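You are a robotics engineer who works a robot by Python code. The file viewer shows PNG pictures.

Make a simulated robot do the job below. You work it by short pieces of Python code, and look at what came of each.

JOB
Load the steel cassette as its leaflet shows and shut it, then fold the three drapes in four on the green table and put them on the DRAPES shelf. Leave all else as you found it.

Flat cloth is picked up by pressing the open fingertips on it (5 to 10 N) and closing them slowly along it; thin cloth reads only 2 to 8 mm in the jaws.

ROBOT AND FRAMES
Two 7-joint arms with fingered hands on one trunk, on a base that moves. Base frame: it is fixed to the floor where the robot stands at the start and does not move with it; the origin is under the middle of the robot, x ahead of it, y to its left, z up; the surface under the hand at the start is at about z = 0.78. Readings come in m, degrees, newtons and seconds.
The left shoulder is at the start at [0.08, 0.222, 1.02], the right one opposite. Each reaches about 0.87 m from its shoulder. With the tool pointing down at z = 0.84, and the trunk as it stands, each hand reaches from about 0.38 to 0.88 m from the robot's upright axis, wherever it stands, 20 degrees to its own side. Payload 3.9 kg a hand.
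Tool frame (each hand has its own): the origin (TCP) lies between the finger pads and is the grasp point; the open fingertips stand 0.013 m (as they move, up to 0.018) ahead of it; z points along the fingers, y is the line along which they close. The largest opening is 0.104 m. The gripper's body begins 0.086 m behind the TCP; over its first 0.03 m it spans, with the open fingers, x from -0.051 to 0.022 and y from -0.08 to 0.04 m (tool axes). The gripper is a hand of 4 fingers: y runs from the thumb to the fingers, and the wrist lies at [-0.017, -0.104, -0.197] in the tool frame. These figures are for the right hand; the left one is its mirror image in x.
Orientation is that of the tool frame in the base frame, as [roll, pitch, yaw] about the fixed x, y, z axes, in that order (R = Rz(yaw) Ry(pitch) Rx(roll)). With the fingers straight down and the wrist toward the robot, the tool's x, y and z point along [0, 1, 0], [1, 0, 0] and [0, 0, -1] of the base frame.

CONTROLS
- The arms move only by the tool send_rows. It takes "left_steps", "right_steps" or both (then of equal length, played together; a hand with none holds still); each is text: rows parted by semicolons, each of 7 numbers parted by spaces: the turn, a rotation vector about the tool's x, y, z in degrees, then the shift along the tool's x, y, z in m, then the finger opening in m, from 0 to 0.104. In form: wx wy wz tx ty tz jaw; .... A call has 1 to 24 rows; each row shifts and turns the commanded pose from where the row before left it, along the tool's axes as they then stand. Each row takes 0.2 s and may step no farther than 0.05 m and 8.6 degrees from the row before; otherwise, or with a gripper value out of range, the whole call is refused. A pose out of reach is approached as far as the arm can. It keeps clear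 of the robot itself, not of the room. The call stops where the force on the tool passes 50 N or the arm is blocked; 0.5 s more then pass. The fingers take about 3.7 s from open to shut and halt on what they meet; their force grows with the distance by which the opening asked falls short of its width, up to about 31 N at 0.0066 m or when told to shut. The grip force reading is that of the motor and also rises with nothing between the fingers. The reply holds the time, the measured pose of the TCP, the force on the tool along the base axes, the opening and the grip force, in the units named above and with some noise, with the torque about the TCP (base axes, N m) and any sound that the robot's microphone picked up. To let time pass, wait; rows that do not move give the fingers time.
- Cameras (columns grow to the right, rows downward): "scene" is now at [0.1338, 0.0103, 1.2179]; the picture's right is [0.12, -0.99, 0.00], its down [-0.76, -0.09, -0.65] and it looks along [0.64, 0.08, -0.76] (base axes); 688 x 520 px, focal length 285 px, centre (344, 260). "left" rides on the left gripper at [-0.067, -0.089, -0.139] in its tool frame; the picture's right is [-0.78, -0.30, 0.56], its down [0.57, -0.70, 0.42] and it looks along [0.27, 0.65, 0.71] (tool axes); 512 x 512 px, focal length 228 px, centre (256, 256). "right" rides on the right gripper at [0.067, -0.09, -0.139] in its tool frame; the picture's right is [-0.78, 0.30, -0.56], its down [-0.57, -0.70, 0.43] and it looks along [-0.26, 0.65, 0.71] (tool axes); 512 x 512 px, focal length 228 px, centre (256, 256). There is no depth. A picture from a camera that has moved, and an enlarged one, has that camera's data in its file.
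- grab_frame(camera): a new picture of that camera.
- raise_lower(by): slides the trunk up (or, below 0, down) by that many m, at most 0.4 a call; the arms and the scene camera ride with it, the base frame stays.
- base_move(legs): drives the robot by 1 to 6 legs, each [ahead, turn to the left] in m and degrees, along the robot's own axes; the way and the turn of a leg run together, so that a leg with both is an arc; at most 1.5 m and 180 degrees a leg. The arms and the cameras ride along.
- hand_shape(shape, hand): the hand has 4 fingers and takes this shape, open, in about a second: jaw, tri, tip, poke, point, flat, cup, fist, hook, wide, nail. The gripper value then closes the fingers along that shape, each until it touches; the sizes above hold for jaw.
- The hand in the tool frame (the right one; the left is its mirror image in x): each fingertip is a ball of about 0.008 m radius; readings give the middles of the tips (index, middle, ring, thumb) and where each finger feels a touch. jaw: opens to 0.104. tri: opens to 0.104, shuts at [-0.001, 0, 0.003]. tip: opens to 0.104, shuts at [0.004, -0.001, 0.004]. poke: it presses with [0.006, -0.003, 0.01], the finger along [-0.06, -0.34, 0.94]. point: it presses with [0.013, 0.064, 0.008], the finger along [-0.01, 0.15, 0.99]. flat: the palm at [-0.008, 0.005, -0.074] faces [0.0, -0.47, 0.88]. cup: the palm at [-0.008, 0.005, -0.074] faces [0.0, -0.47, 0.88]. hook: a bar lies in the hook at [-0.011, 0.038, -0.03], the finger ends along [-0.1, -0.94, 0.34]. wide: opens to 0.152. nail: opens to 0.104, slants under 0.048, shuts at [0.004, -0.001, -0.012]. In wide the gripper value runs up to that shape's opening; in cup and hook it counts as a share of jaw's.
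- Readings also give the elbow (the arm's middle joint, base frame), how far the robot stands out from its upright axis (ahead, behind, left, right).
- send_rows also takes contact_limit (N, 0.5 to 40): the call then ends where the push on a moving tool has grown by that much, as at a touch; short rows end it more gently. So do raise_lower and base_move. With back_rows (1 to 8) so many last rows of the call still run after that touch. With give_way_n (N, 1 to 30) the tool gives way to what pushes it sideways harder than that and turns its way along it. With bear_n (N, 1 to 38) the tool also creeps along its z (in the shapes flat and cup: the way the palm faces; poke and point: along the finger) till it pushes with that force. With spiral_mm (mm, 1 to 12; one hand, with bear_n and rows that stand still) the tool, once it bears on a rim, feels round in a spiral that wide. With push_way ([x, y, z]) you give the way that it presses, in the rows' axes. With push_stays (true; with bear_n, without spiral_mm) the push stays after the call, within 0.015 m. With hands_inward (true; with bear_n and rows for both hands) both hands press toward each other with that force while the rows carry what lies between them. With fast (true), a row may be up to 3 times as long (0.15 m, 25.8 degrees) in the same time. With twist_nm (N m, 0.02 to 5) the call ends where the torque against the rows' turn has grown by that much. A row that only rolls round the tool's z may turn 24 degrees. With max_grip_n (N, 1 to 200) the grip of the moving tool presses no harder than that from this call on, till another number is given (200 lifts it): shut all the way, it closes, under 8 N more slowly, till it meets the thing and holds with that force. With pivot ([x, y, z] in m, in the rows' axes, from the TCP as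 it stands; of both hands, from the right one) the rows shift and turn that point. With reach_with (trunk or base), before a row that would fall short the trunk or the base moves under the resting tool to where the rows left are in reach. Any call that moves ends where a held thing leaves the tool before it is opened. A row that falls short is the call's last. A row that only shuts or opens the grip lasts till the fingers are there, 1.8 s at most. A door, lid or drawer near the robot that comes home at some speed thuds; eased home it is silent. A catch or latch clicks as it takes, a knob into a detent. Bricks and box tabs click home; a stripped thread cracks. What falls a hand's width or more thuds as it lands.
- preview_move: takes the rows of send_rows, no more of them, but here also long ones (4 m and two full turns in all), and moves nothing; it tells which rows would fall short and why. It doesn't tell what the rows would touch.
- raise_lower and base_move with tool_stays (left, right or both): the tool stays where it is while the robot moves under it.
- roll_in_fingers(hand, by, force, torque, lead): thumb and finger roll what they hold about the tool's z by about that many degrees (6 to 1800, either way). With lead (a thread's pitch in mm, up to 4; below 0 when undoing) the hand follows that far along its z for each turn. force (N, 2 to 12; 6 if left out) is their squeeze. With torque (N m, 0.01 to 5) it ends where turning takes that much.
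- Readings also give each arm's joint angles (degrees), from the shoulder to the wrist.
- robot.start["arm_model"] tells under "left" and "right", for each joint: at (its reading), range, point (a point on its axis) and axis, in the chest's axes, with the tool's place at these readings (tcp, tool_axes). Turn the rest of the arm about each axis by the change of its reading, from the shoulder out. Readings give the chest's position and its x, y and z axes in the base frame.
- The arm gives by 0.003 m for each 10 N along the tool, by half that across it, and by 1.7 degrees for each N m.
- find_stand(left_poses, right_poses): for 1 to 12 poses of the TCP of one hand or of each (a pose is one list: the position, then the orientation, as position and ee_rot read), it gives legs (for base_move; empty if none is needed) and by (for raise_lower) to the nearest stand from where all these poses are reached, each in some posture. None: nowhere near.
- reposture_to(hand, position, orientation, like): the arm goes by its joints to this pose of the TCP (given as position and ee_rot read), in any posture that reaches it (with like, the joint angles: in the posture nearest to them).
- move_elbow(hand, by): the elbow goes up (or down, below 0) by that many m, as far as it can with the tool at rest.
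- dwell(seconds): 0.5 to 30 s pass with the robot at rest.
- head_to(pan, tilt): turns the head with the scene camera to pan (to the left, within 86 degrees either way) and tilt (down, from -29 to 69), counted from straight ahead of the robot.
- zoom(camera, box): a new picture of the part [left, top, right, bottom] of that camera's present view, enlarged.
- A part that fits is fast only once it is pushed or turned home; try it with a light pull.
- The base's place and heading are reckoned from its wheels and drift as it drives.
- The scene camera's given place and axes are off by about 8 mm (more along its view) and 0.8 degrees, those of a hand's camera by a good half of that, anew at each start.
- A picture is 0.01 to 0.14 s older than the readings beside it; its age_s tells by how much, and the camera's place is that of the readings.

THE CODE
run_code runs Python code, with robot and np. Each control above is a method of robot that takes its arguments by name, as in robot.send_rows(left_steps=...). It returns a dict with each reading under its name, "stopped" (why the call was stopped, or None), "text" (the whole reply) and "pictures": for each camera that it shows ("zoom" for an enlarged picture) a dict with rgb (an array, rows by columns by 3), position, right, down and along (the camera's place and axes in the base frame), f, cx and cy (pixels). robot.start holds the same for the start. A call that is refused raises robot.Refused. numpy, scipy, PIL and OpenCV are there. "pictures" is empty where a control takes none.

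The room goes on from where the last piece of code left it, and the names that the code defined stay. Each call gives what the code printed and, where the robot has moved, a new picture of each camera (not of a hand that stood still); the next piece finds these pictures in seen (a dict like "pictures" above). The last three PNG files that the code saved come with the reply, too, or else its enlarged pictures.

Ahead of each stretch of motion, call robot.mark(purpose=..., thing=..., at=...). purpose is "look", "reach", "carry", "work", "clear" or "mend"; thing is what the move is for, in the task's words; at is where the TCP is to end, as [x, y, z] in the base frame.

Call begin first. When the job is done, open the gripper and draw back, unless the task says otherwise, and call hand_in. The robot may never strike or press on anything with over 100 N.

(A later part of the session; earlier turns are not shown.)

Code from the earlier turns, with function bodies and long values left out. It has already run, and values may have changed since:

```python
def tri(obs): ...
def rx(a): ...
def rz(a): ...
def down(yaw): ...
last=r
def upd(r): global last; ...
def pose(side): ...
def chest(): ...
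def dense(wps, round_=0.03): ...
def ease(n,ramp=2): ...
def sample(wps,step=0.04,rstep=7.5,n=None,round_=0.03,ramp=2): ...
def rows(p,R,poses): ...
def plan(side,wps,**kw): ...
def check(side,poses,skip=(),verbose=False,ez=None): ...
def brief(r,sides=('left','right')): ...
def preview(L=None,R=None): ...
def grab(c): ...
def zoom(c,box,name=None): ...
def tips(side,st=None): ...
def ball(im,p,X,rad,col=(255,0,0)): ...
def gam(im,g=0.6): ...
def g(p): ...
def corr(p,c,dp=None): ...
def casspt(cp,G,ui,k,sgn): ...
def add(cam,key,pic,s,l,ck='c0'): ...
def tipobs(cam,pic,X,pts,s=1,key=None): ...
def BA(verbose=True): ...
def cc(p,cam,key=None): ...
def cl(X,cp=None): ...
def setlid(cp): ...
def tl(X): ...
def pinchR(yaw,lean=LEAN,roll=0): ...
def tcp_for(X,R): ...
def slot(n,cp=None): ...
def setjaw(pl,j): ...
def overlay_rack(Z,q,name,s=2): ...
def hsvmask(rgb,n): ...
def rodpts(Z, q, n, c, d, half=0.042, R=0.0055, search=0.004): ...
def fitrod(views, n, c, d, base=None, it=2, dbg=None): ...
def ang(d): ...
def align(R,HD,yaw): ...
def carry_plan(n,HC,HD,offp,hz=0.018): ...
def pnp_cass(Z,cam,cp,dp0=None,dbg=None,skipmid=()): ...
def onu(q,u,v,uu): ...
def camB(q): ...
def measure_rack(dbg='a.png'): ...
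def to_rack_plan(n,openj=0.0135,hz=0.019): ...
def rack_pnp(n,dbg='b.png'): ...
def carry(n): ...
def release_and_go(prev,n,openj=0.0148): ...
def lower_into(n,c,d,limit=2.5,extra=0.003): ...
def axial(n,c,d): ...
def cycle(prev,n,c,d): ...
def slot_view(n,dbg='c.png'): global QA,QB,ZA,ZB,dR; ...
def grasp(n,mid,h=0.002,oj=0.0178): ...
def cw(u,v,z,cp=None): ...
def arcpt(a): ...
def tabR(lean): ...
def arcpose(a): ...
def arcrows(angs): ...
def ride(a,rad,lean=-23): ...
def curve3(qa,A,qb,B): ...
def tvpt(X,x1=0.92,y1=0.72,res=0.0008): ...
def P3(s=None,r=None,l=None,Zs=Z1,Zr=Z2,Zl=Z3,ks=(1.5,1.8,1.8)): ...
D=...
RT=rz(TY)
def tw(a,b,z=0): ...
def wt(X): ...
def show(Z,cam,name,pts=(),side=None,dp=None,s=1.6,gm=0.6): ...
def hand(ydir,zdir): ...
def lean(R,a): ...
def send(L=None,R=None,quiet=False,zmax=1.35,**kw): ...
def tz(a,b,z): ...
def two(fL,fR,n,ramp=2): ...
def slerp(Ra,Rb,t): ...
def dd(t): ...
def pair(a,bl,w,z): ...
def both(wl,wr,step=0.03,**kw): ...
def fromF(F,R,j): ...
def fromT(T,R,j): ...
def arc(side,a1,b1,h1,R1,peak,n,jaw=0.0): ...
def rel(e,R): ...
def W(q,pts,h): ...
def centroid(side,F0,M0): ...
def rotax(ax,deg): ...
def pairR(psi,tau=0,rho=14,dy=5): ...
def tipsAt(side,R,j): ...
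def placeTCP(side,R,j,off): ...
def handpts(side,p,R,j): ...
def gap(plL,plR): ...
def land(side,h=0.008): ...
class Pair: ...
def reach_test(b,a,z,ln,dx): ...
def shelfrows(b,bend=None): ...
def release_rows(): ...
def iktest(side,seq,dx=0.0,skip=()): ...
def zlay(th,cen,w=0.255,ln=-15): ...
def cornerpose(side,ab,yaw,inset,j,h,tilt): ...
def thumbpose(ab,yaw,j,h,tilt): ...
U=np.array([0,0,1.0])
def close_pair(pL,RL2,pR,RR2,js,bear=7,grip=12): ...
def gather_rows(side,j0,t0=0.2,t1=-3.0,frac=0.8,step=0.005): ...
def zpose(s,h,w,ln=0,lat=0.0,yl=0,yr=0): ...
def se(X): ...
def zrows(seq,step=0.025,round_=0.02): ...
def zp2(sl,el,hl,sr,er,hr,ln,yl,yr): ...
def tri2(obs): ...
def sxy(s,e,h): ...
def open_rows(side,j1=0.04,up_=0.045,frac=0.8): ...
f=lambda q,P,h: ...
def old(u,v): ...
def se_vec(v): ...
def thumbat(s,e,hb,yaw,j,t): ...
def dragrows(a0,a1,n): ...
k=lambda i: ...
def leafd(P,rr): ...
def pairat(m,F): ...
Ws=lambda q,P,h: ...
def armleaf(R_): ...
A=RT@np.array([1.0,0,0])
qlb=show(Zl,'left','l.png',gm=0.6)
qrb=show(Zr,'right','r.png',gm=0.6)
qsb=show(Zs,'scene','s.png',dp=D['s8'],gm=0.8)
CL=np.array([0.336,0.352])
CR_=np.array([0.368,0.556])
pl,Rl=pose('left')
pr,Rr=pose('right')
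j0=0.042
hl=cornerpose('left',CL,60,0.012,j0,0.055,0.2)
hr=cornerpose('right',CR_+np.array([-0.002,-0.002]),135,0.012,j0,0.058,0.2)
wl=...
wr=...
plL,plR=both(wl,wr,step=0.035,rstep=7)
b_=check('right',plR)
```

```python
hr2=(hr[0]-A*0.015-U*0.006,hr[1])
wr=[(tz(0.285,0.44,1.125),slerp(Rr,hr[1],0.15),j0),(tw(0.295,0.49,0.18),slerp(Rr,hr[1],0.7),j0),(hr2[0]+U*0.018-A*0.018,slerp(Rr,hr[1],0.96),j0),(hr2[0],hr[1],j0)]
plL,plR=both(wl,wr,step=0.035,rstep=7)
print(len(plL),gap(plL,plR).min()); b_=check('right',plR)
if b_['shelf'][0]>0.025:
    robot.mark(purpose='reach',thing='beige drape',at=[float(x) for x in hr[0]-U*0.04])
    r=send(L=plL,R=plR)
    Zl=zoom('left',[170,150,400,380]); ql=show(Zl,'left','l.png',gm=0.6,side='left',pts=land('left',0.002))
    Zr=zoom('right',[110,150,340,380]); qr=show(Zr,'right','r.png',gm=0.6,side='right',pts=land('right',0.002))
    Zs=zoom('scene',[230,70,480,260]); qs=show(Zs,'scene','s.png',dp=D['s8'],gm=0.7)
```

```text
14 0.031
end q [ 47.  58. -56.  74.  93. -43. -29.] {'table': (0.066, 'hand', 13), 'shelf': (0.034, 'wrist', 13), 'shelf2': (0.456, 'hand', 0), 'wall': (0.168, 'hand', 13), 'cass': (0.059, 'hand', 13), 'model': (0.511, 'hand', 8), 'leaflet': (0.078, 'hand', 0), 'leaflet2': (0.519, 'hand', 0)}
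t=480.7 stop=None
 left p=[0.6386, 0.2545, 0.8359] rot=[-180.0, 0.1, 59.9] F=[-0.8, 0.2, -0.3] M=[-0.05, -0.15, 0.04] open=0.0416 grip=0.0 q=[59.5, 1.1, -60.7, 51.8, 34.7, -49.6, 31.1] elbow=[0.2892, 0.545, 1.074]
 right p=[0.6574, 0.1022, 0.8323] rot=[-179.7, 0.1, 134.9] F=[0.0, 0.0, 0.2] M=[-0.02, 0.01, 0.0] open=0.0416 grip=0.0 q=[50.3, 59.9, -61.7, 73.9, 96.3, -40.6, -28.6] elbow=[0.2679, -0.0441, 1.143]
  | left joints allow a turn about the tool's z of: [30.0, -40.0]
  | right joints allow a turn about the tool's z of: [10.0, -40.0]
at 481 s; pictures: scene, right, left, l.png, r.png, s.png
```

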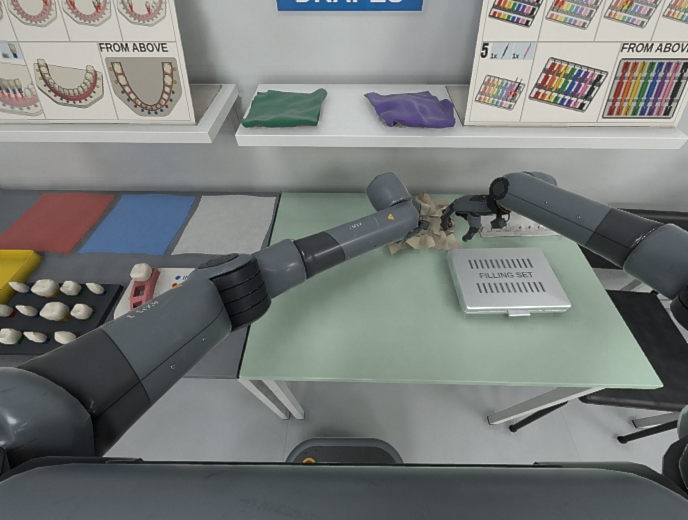

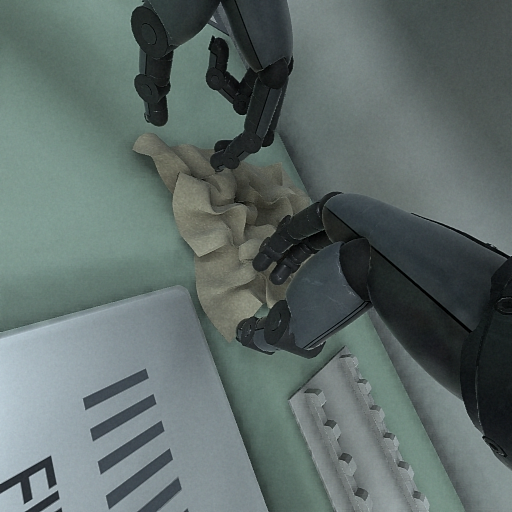

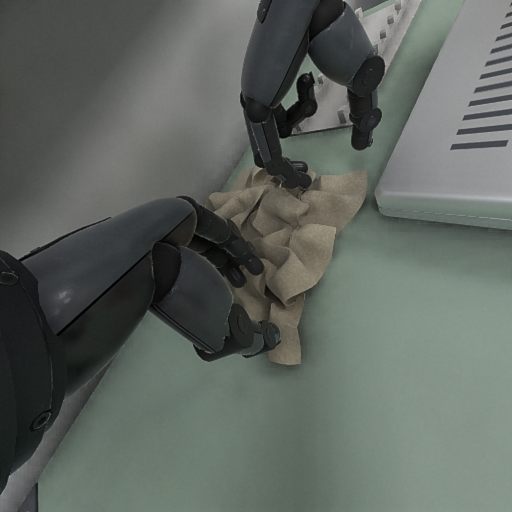

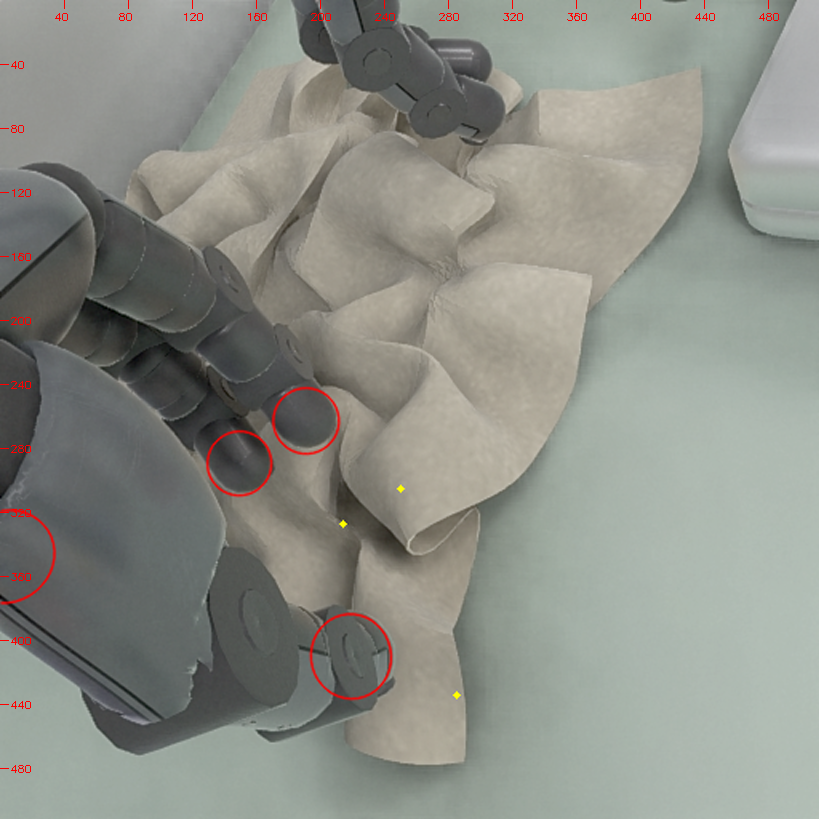

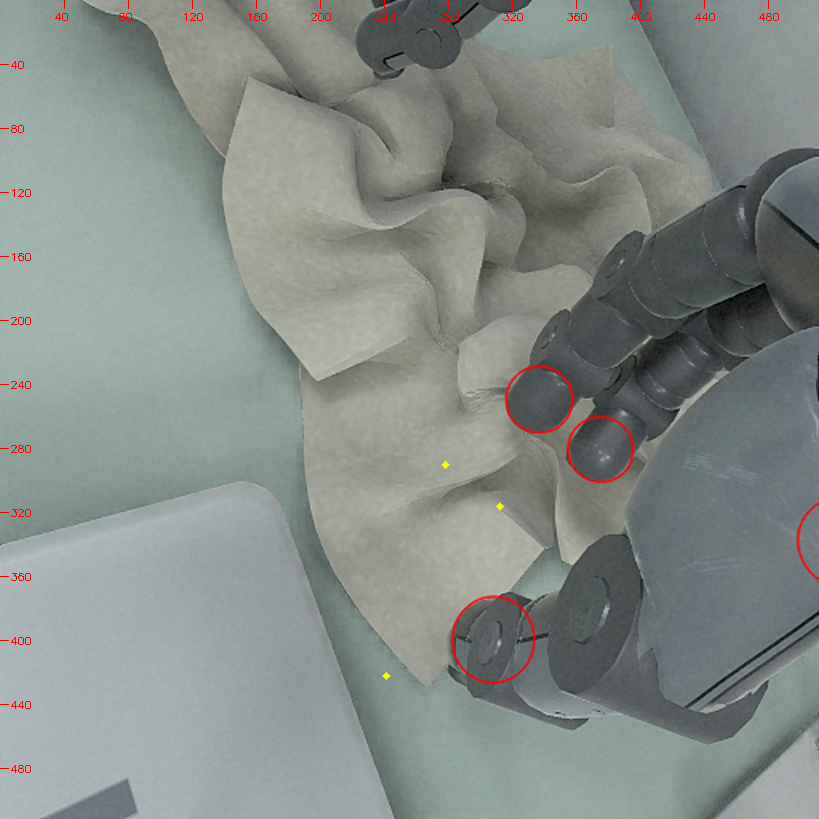

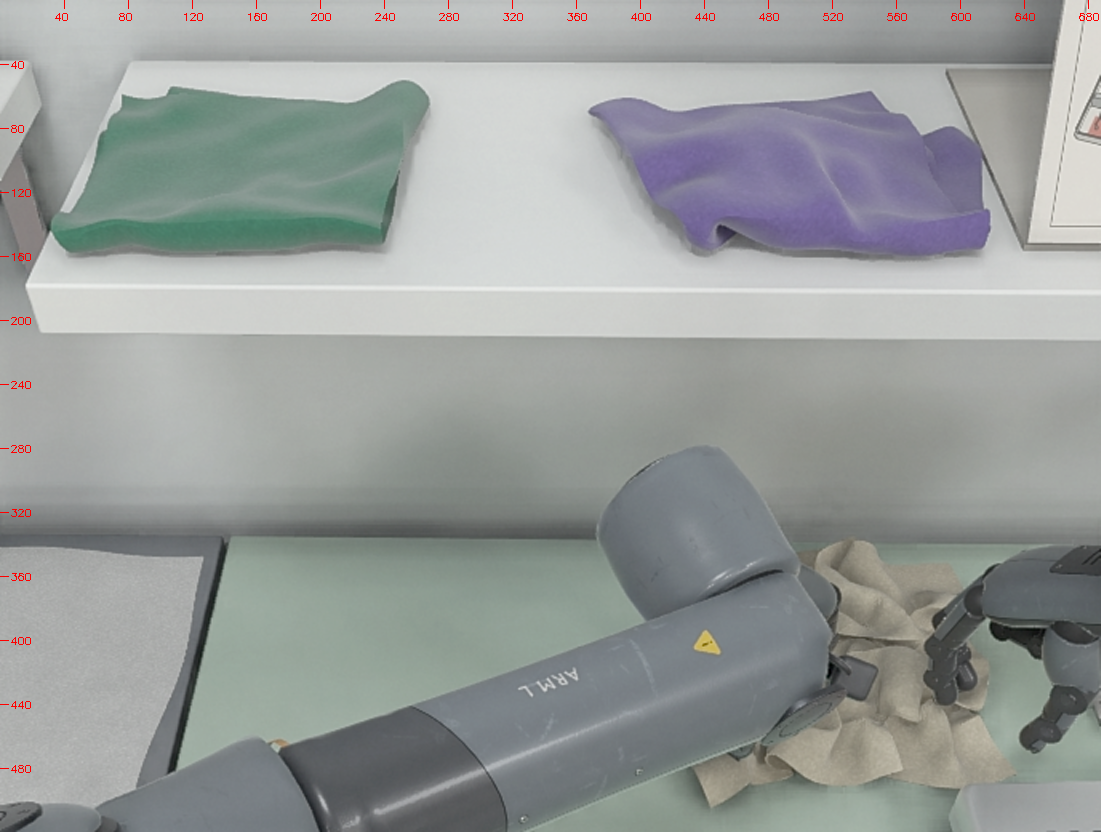

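```python
Zs=zoom('scene',[355,70,470,150]); qsp=show(Zs,'scene','s.png',dp=D['s8'],gm=0.6)
```

```text
at 481 s; pictures: s.png
```

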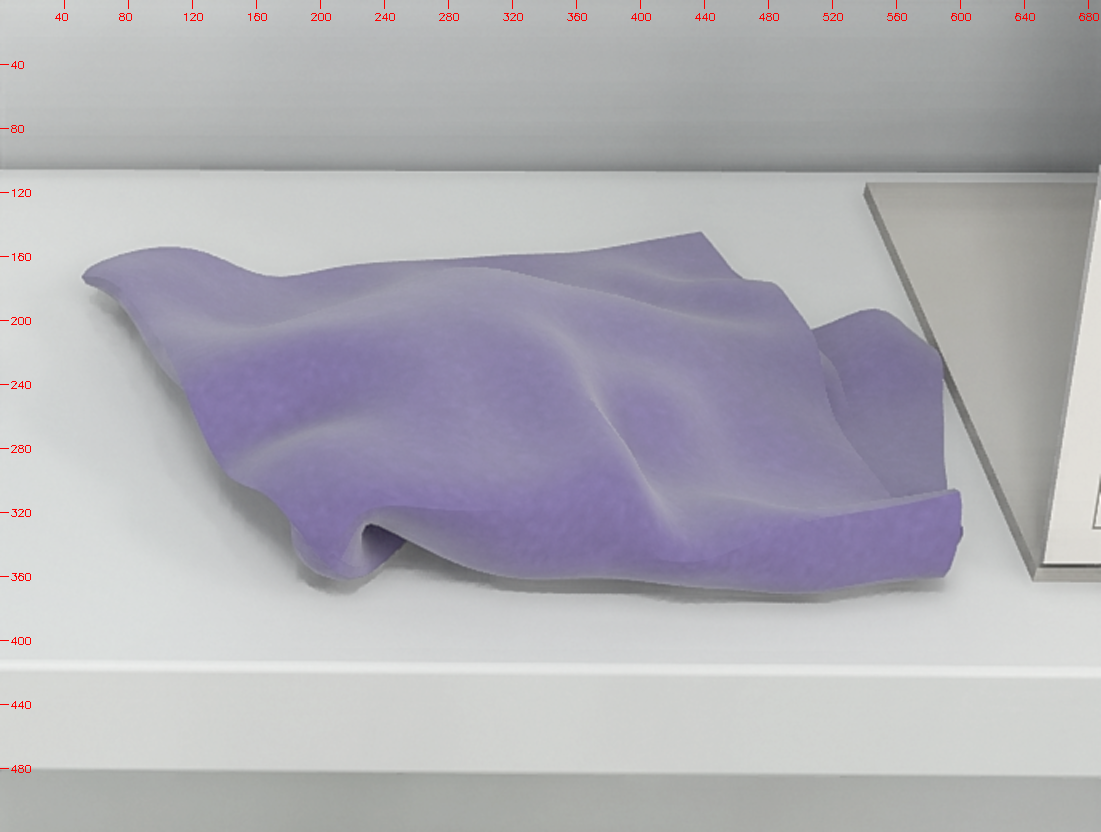

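```python
print('top',Ws(qsp,[(52,172),(437,145),(485,177),(520,255),(555,310),(598,307),(205,345)],0.010))
print('lower',Ws(qsp,[(508,205),(547,193),(588,222),(591,300),(590,360)],0.004))
print('NL',W(ql,[(290,476),(216,463),(283,392),(298,320)],0.004))
X,e=tri([(ql,290,476),(qsb,134,435)]); print('NL3',wt(X),e)
X,e=tri([(ql,216,463),(qsb,108,380)]); print('NL side',wt(X),e)
X,e=tri([(ql,283,392),(qsb,190,402)]); print('NL near',wt(X),e)
X,e=tri([(ql,298,320),(qsb,251,390)]); print('NL near2',wt(X),e)
X,e=tri([(ql,256,340),(qsb,214,362)]); print('loop',wt(X),e)
X,e=tri([(ql,224,338),(qsb,197,340)]); print('ridge in',wt(X),e)
X,e=tri([(qr,268,429),(qsb,572,387),(ql,438,42)]); print('NR3',wt(X),e,W(qr,[(268,429)],0.002))
X,e=tri([(qr,341,341),(qsb,520,305),(ql,336,57)]); print('NR side',wt(X),e)
X,e=tri([(qr,330,270),(qsb,462,290),(ql,300,93)]); print('NR hump',wt(X),e)
```

```text
top [[0.533, 0.261], [0.557, 0.412], [0.53, 0.426], [0.468, 0.428], [0.428, 0.432], [0.43, 0.448], [0.404, 0.31]]
lower [[0.52, 0.435], [0.53, 0.452], [0.507, 0.462], [0.447, 0.451], [0.406, 0.442]]
NL [[0.336, 0.347], [0.366, 0.333], [0.354, 0.371], [0.363, 0.4]]
NL3 [0.3316 0.3491 0.0112] [0.0018, 0.0018]
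NL side [0.3534 0.3383 0.0231] [0.0014, 0.0014]
NL near [0.3444 0.3737 0.0195] [0.0022, 0.0022]
NL near2 [0.3544 0.4016 0.0163] [0.0031, 0.0031]
loop [0.3593 0.3849 0.0293] [0.0017, 0.0017]
ridge in [0.3728 0.3791 0.0288] [0.0016, 0.0016]
NR3 [ 0.3713  0.5552 -0.0028] [0.0014, 0.0031, 0.0019] [[0.369, 0.553]]
NR side [0.4105 0.5336 0.0115] [0.002, 0.0046, 0.0031]
NR hump [0.4102 0.5034 0.0222] [0.0018, 0.0048, 0.0037]
at 481 s; pictures: none, as the robot has not moved
```

```python
print('cass back',W(qr,[(178,320),(205,390),(245,510)],0.022),W(qr,[(178,320),(205,390),(245,510)],0.01), W(ql,[(456,92),(490,5)],0.022))
Bax=RT@np.array([0,1.0,0])
def thumbab(side,a,b,hb,yaw,j,t,ln=0):
    R=rotax(Bax,ln)@down(yaw)@rx(t); tt=np.array([0.0,-j/2-0.0085,0.003]); return (tw(a,b,hb)-R@tt,R,j)
x=thumbab('right',0.376,0.544,0.014,152,0.008,-10,-9); print(x[1][:,2],wt(x[0]))
TL0=np.array([0.3445,0.352]); TR0=np.array([0.3765,0.5435])
wl=[thumbab('left',*TL0,0.042,62,0.01,-8),thumbab('left',*TL0,0.013,62,0.01,-8)]
wr=[thumbab('right',*TR0,0.04,150,0.01,-9,-9),thumbab('right',*TR0,0.018,150,0.01,-9,-9)]
plL,plR=both(wl,wr,step=0.008,rstep=4,round_=0.006)
print(len(plL),gap(plL,plR).min()); check('left',plL); check('right',plR)
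e1=thumbab('right',0.369,0.576,0.012,150,0.046,-4,-9); check('right',[e1]); P,rr=handpts('right',*e1); print([(wt(x).round(3).tolist(),r_) for x,r_ in zip(P,rr)][11:14])
print([round(j,3) for _,_,j in plL])
```

```text
cass back [[0.339, 0.507], [0.34, 0.532], [0.341, 0.572]] [[0.344, 0.504], [0.346, 0.532], [0.347, 0.574]] [[0.339, 0.507], [0.343, 0.55]]
[ 0.2343  0.1613 -0.9587] [0.3812 0.5339 0.02  ]
11 0.047
end q [ 49.   6. -63.  60.  17. -42.  43.] {'table': (0.034, 'hand', 10), 'shelf': (0.055, 'wrist', 0), 'shelf2': (0.272, 'fore', 0), 'wall': (0.181, 'hand', 0), 'cass': (0.118, 'hand', 10), 'model': (0.128, 'elbow', 9), 'leaflet': (0.171, 'wrist', 0), 'leaflet2': (0.344, 'fore', 0)}
end q [ 40.  54. -44.  63. 115. -44. -74.] {'table': (0.043, 'hand', 10), 'shelf': (0.037, 'wrist', 0), 'shelf2': (0.549, 'hand', 0), 'wall': (0.17, 'hand', 0), 'cass': (0.033, 'hand', 10), 'model': (0.526, 'hand', 0), 'leaflet': (0.08, 'wrist', 0), 'leaflet2': (0.622, 'hand', 0)}
end q [ 42.  53. -46.  61. 110. -46. -70.] {'table': (0.038, 'hand', 0), 'shelf': (0.063, 'cap', 0), 'shelf2': (0.58, 'hand', 0), 'wall': (0.177, 'hand', 0), 'cass': (0.033, 'hand', 0), 'model': (0.542, 'hand', 0), 'leaflet': (0.107, 'cap', 0), 'leaflet2': (0.654, 'hand', 0)}
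[([0.369, 0.576, 0.012], np.float64(0.009)), ([0.355, 0.591, 0.037], np.float64(0.012)), ([0.343, 0.598, 0.07], np.float64(0.018))]
[0.039, 0.034, 0.026, 0.019, 0.011, 0.01, 0.01, 0.01, 0.01, 0.01, 0.01]
at 481 s; pictures: none, as the robot has not moved
```

```python
robot.mark(purpose='reach',thing='beige drape',at=[float(x) for x in plR[-1][0]])
r=send(L=plL,R=plR,max_grip_n=12)
FL0=np.array(last['left_force']); ML0=np.array(last['left_moment']); FR0=np.array(last['right_force']); MR0=np.array(last['right_moment'])
print([wt(t).round(3).tolist() for t in tips('left')],[wt(t).round(3).tolist() for t in tips('right')])
Zl=zoom('left',[190,200,360,370]); ql=show(Zl,'left','l.png',gm=0.6,side='left',pts=land('left',0.002))
Zr=zoom('right',[150,200,320,370]); qr=show(Zr,'right','r.png',gm=0.6,side='right',pts=land('right',0.002))
```

```text
t=483.4 stop=None
 left p=[0.6231, 0.2687, 0.7968] rot=[172.4, 0.1, 62.3] F=[-1.1, 0.2, -0.2] M=[-0.04, -0.16, 0.05] open=0.0094 grip=0.1 q=[48.6, 5.3, -62.6, 59.6, 17.4, -42.0, 42.4] elbow=[0.2609, 0.5771, 1.031]
 right p=[0.6591, 0.097, 0.8044] rot=[166.0, 7.7, 149.5] F=[0.1, 0.2, 0.1] M=[-0.03, 0.03, -0.01] open=0.0086 grip=0.1 q=[40.0, 54.1, -45.2, 63.4, 115.8, -43.2, -74.4] elbow=[0.251, -0.038, 1.1011]
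  | left joints allow a turn about the tool's z of: [30.0, -40.0]
  | right joints allow a turn about the tool's z of: [20.0, -30.0]
[[0.364, 0.373, 0.015], [0.373, 0.358, 0.015], [0.359, 0.326, 0.07], [0.344, 0.352, 0.012]] [[0.383, 0.517, 0.023], [0.398, 0.528, 0.025], [0.392, 0.562, 0.079], [0.376, 0.544, 0.019]]
at 483 s; pictures: scene, right, left, l.png, r.png
```

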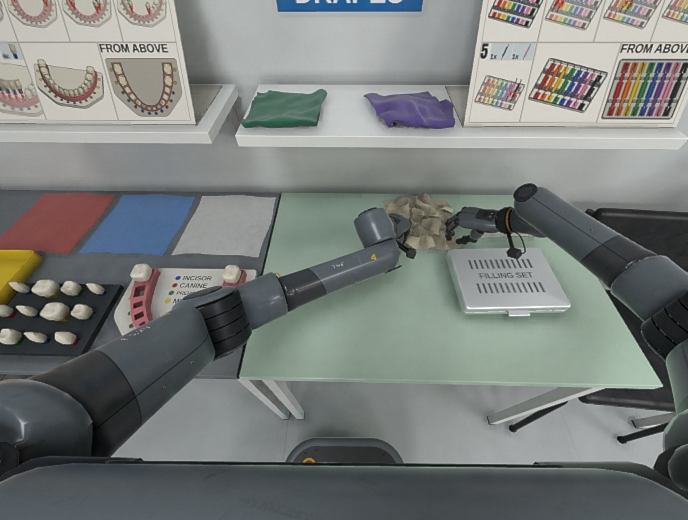

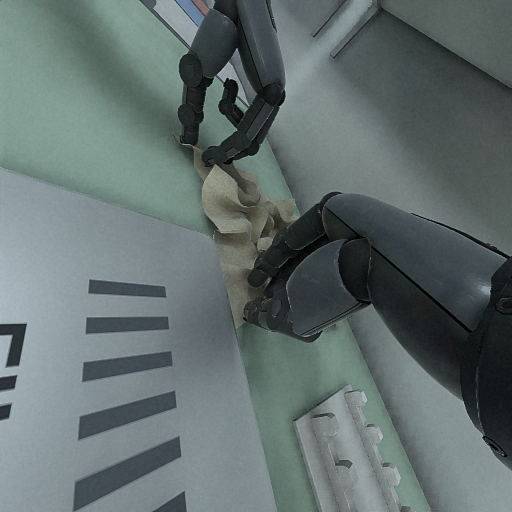

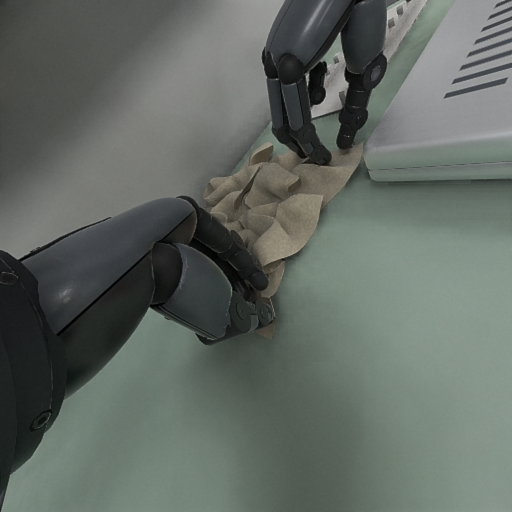

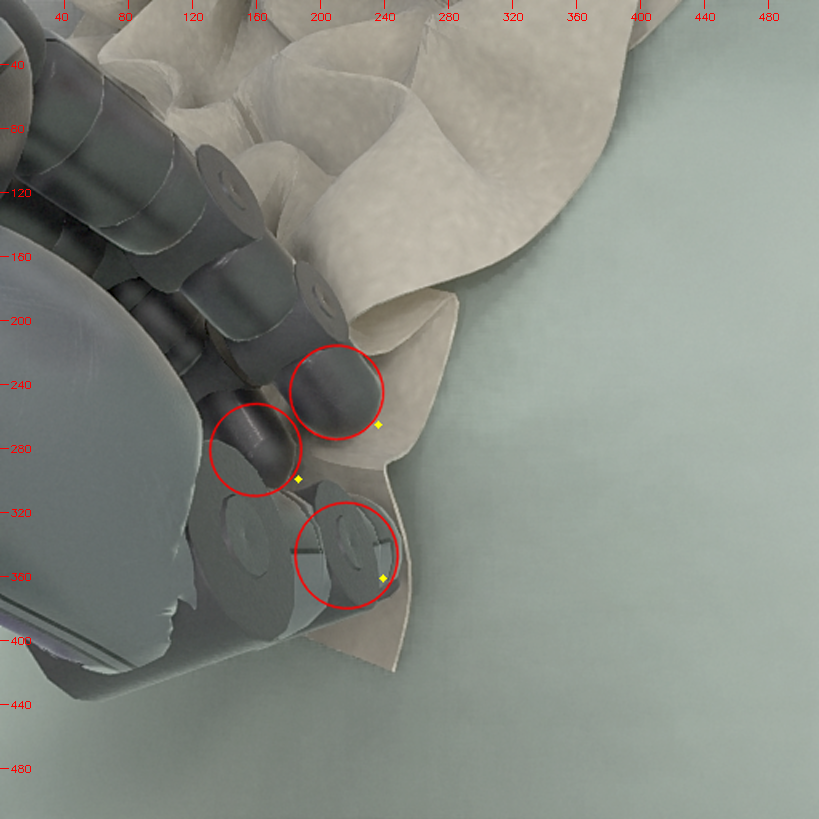

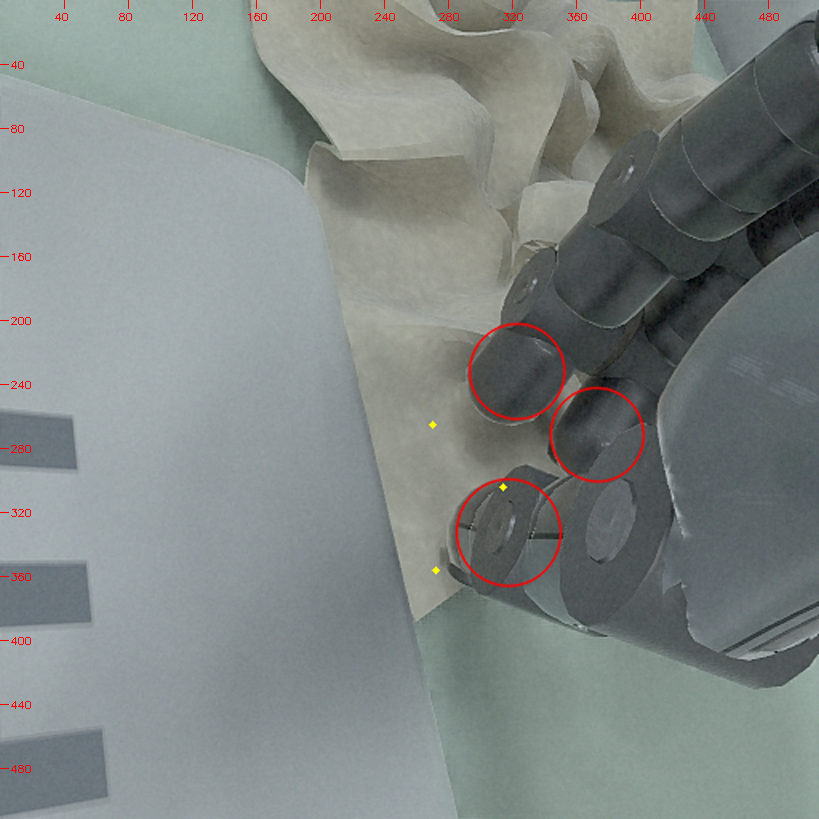

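```python
r=send(L=[plL[-1]]*4,R=[plR[-1]]*4,bear_n=4,quiet=True)
print(centroid('left',FL0,ML0),centroid('right',FR0,MR0))
tl=wt(tips('left')[3]); tr=wt(tips('right')[3]); print(tl,tr)
yl=np.array([np.cos(np.radians(31)),np.sin(np.radians(31))])
L=[];R_=[]
for a in np.linspace(0,1,10)[1:]:
    j=0.01+0.036*a; t=-np.degrees(0.0045/(j+0.017))
    T=tl[:2]-yl*0.055*a; L.append(thumbab('left',*T,tl[2],62-4*a,j,t))
    T=tr[:2]+np.array([0.001,0.04])*a; R_.append(thumbab('right',*T,tr[2],150+3*a,j,t-0.3,-9))
robot.mark(purpose='work',thing='beige drape',at=[float(x) for x in R_[-1][0]])
r=send(L=L,R=R_,bear_n=4)
print(centroid('left',FL0,ML0),centroid('right',FR0,MR0))
print([wt(t).round(3).tolist() for t in tips('left')],[wt(t).round(3).tolist() for t in tips('right')])
Zl=zoom('left',[180,170,390,380]); ql=show(Zl,'left','l.png',gm=0.6,side='left')
Zr=zoom('right',[130,170,340,380]); qr=show(Zr,'right','r.png',gm=0.6,side='right')
```

```text
(array([-0.0038, -0.0215]), array([-0.9,  0.9,  4.3])) (array([-0.0089, -0.0233]), array([ 0.6, -0.6,  2.4]))
[0.3437 0.3524 0.01  ] [0.3758 0.5434 0.0168]
t=486.8 stop=None
 left p=[0.5895, 0.2844, 0.7945] rot=[175.6, -0.1, 58.3] F=[0.2, -0.2, 4.9] M=[0.04, 0.0, 0.04] open=0.0491 grip=0.0 q=[45.6, 10.9, -63.3, 70.2, 21.5, -46.9, 37.6] elbow=[0.2539, 0.6079, 1.023]
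 right p=[0.6701, 0.0744, 0.8042] rot=[171.1, 7.8, 152.7] F=[-1.1, 0.5, 6.4] M=[-0.23, 0.17, -0.05] open=0.0497 grip=11.6 q=[45.7, 50.1, -46.1, 52.3, 112.8, -50.8, -77.7] elbow=[0.275, -0.0157, 1.107]
  | left_touch: [-, -, -, [-0.0041, -0.0421, 0.0123]]
  | right_touch: [-, -, -, [0.0047, -0.0418, 0.0129]]
  | left joints allow a turn about the tool's z of: [60.0, -60.0]
  | right joints allow a turn about the tool's z of: [20.0, -10.0]
(array([-0.0031, -0.0348]), array([ 1.3, -0.4,  5.1])) (array([ 0.0051, -0.0378]), array([-1.2,  0.3,  6.3]))
[[0.343, 0.368, 0.012], [0.355, 0.35, 0.012], [0.331, 0.311, 0.069], [0.293, 0.322, 0.009]] [[0.4, 0.525, 0.023], [0.417, 0.535, 0.026], [0.405, 0.58, 0.08], [0.375, 0.588, 0.015]]
at 488 s; pictures: scene, right, left, l.png, r.png
```

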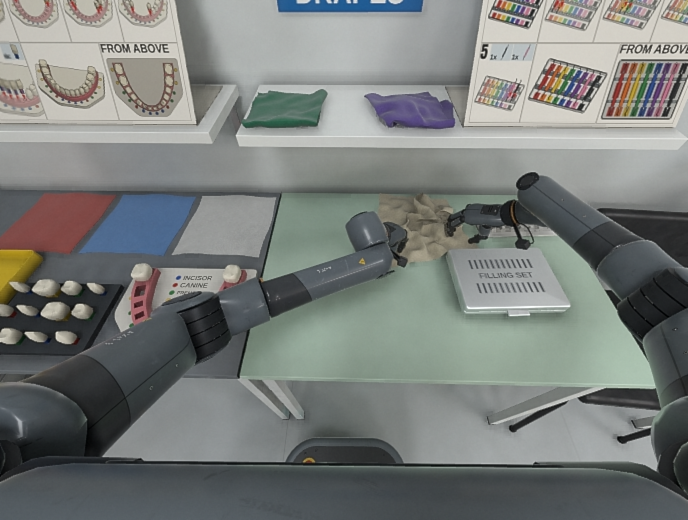

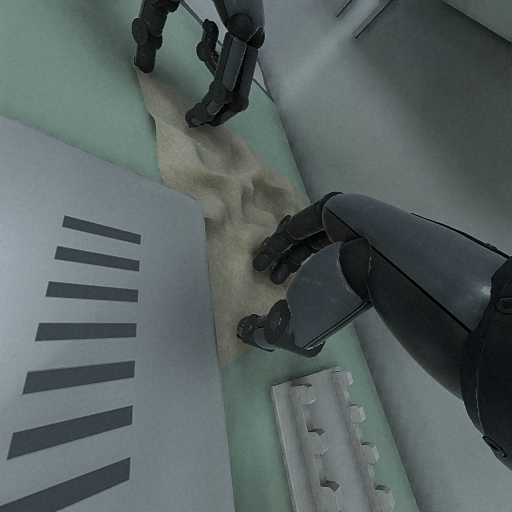

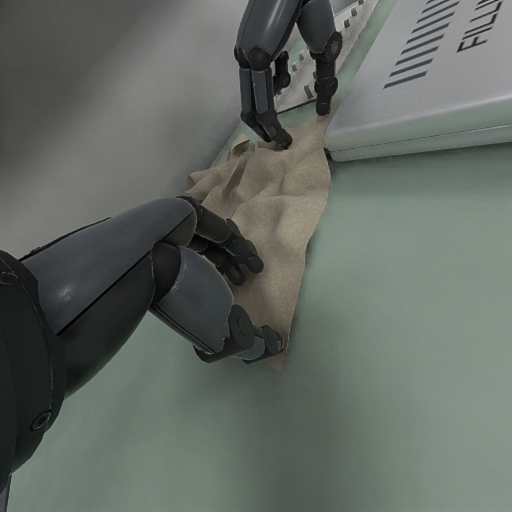

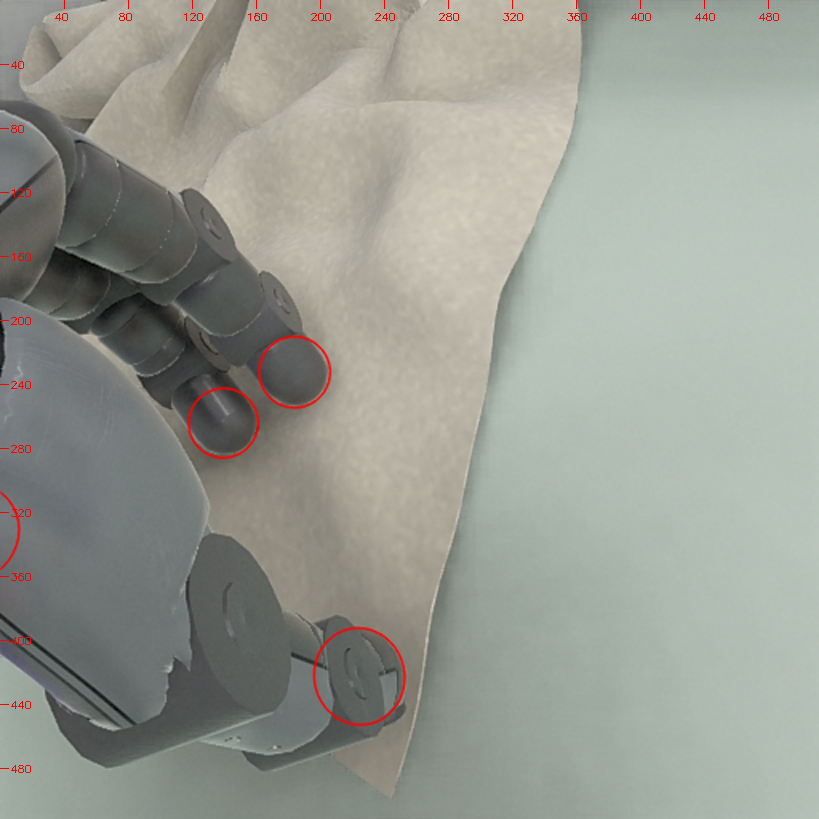

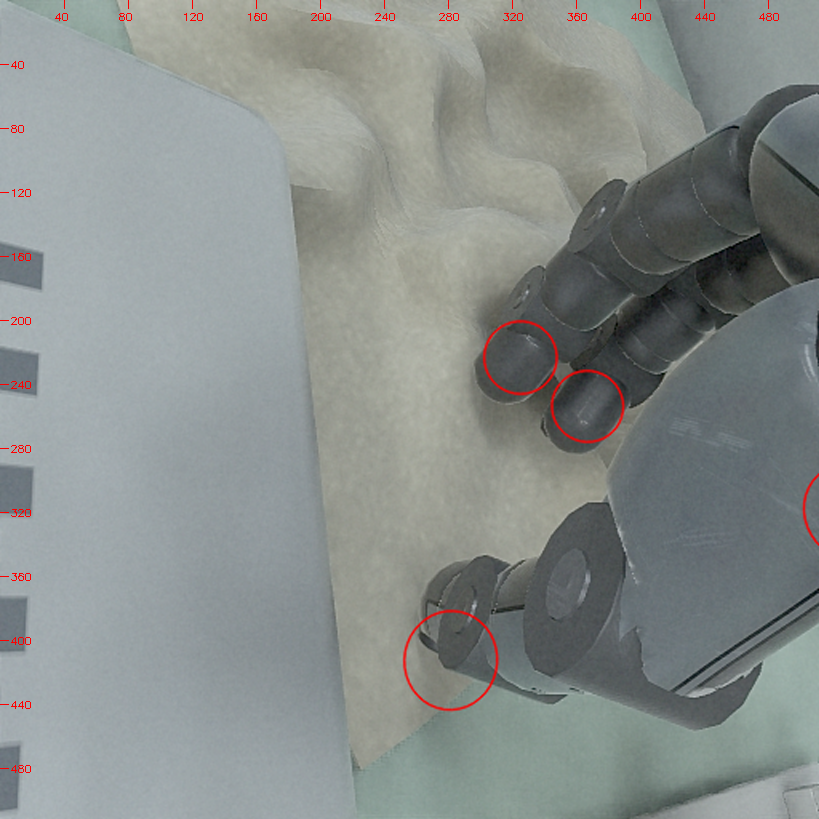

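```python
r=upd(robot.dwell(seconds=0.5)); brief(r)
print(centroid('left',FL0,ML0),centroid('right',FR0,MR0))
print([wt(t).round(3).tolist() for t in tips('left')],[wt(t).round(3).tolist() for t in tips('right')])
Zl=zoom('left',[180,170,390,380]); ql=show(Zl,'left','l.png',gm=0.6,side='left')
Zr=zoom('right',[130,170,340,380]); qr=show(Zr,'right','r.png',gm=0.6,side='right')
```

```text
t=488.5 stop=None
 left p=[0.5883, 0.2854, 0.794] rot=[175.8, -0.2, 58.3] F=[-2.1, 1.1, 4.8] M=[0.05, 0.03, 0.03] open=0.0446 grip=0.1 q=[45.4, 11.0, -63.3, 70.6, 21.6, -47.1, 37.5] elbow=[0.2538, 0.6091, 1.0232]
 right p=[0.6702, 0.0747, 0.8037] rot=[170.9, 7.8, 152.8] F=[0.5, 1.6, 3.5] M=[-0.12, 0.09, -0.02] open=0.0459 grip=0.0 q=[45.6, 50.1, -45.9, 52.3, 112.9, -50.8, -77.9] elbow=[0.275, -0.0161, 1.1059]
  | left_mean force: [-2.15, 1.24, 4.67]
  | left_touch: [-, -, -, [-0.0045, -0.0342, 0.0126]]
  | right_mean force: [0.55, 1.59, 3.58]
  | right_touch: [-, -, -, [0.0034, -0.0368, 0.0127]]
(array([-0.0047, -0.0417]), array([-1. ,  0.9,  5. ])) (array([ 0.0036, -0.0311]), array([0.4, 1.4, 3.4]))
[[0.342, 0.367, 0.012], [0.354, 0.349, 0.012], [0.33, 0.31, 0.068], [0.297, 0.324, 0.01]] [[0.399, 0.524, 0.022], [0.417, 0.535, 0.026], [0.405, 0.58, 0.08], [0.379, 0.582, 0.016]]
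at 488 s; pictures: scene, right, left, l.png, r.png
```

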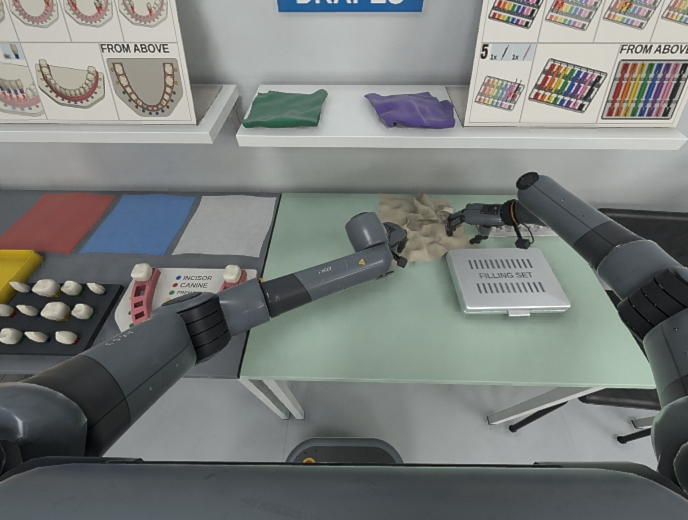

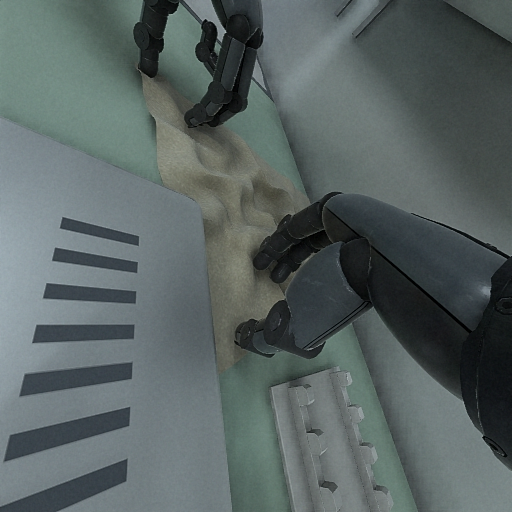

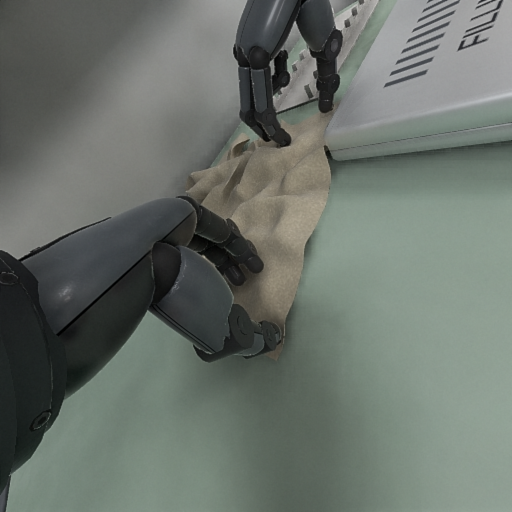

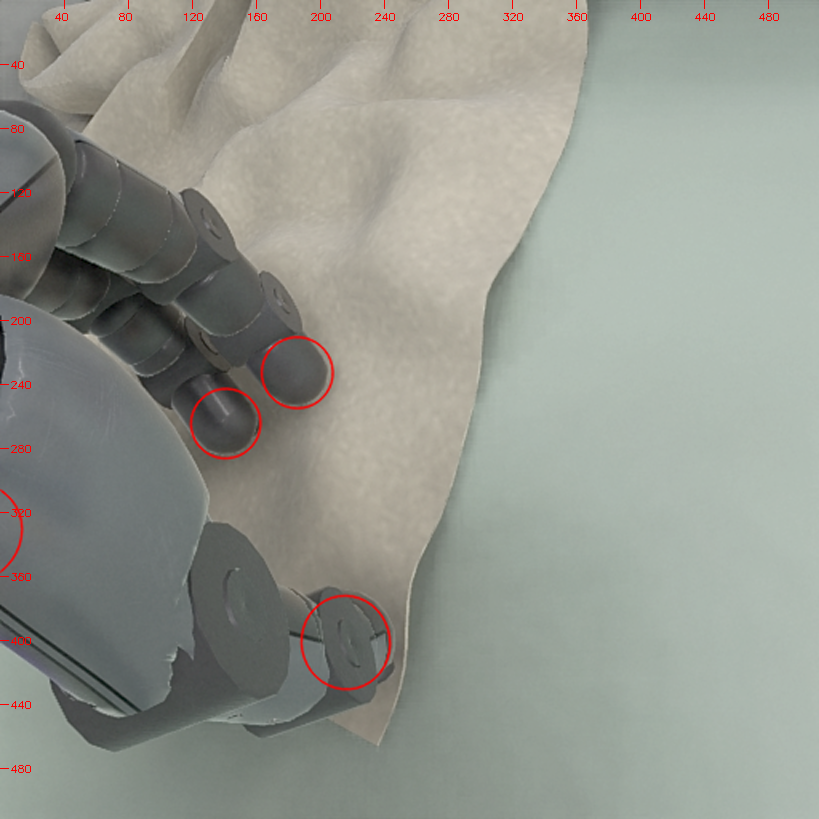

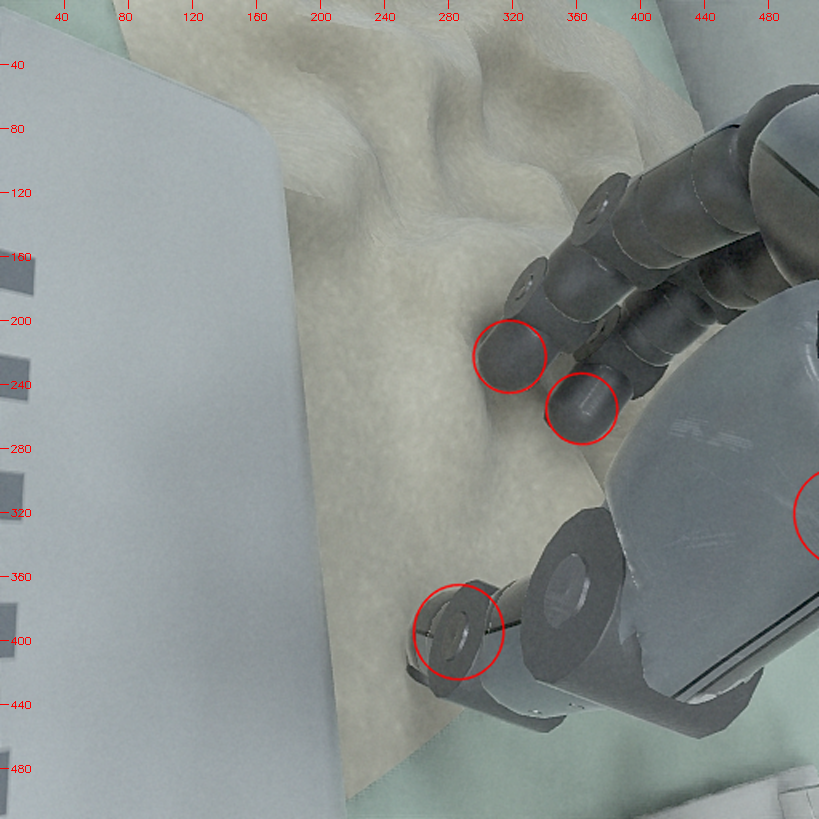

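```python
print('corners',W(ql,[(237,466)],0.004),W(qr,[(214,503)],0.002), 'edges',W(ql,[(208,451),(255,380),(290,280),(302,190)],0.004),W(qr,[(290,445)],0.002))
tl=wt(tips('left')[3]); tr=wt(tips('right')[3])
L=[thumbab('left',tl[0],tl[1],tl[2],58.3,0.046,t) for t in (-3,-1.8,-0.6,-0.6,-0.6)]
R_=[thumbab('right',tr[0],tr[1],tr[2],152.5,0.046,t,ln) for t,ln in ((-2.5,-7.7),(-0.5,-6.3),(1.5,-5),(1.5,-5),(1.5,-5))]
check('right',R_[-1:])
r=send(L=L,R=R_,bear_n=8.5)
print(centroid('left',FL0,ML0),centroid('right',FR0,MR0))
print([wt(t).round(3).tolist() for t in tips('left')],[wt(t).round(3).tolist() for t in tips('right')])
Zl=zoom('left',[180,170,390,380]); ql=show(Zl,'left','l.png',gm=0.6,side='left')
Zr=zoom('right',[130,170,340,380]); qr=show(Zr,'right','r.png',gm=0.6,side='right')
```

```text
corners [[0.285, 0.312]] [[0.361, 0.607]] edges [[0.296, 0.311], [0.293, 0.335], [0.299, 0.367], [0.311, 0.397]] [[0.391, 0.594]]
end q [ 51.  47. -52.  47. 107. -54. -70.] {'table': (0.035, 'hand', 0), 'shelf': (0.03, 'cap', 0), 'shelf2': (0.578, 'hand', 0), 'wall': (0.162, 'hand', 0), 'cass': (0.045, 'hand', 0), 'model': (0.546, 'hand', 0), 'leaflet': (0.072, 'cap', 0), 'leaflet2': (0.651, 'hand', 0)}
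t=489.8 stop=None
 left p=[0.5898, 0.2833, 0.7924] rot=[179.3, 0.2, 58.1] F=[-0.6, -0.3, 6.9] M=[0.08, 0.05, 0.04] open=0.0452 grip=0.0 q=[48.1, 9.4, -63.3, 67.3, 26.9, -49.3, 34.7] elbow=[0.2621, 0.598, 1.0319]
 right p=[0.6723, 0.0752, 0.7982] rot=[179.0, 4.4, 152.1] F=[0.2, 1.1, 7.0] M=[-0.22, 0.15, 0.0] open=0.0464 grip=0.1 q=[51.3, 46.6, -51.7, 46.8, 106.9, -53.8, -69.7] elbow=[0.295, 0.006, 1.115]
  | left_mean force: [-0.9, 0.1, 6.9]
  | left_touch: [-, -, -, [-0.0046, -0.0351, 0.0132]]
  | right_mean force: [0.32, 0.89, 5.84]
  | right_touch: [[0.0143, 0.0317, 0.0132], -, -, [0.0042, -0.0375, 0.0129]]
  | left joints allow a turn about the tool's z of: [50.0, -60.0]
  | right joints allow a turn about the tool's z of: [20.0, 0.0]
(array([-0.0013, -0.034 ]), array([ 0.5, -0.5,  7.1])) (array([ 0.0025, -0.0325]), array([0.1, 0.9, 6.9]))
[[0.343, 0.369, 0.008], [0.355, 0.352, 0.008], [0.334, 0.314, 0.067], [0.297, 0.325, 0.009]] [[0.402, 0.524, 0.013], [0.419, 0.535, 0.016], [0.413, 0.575, 0.074], [0.378, 0.584, 0.014]]
at 490 s; pictures: scene, right, left, l.png, r.png
```

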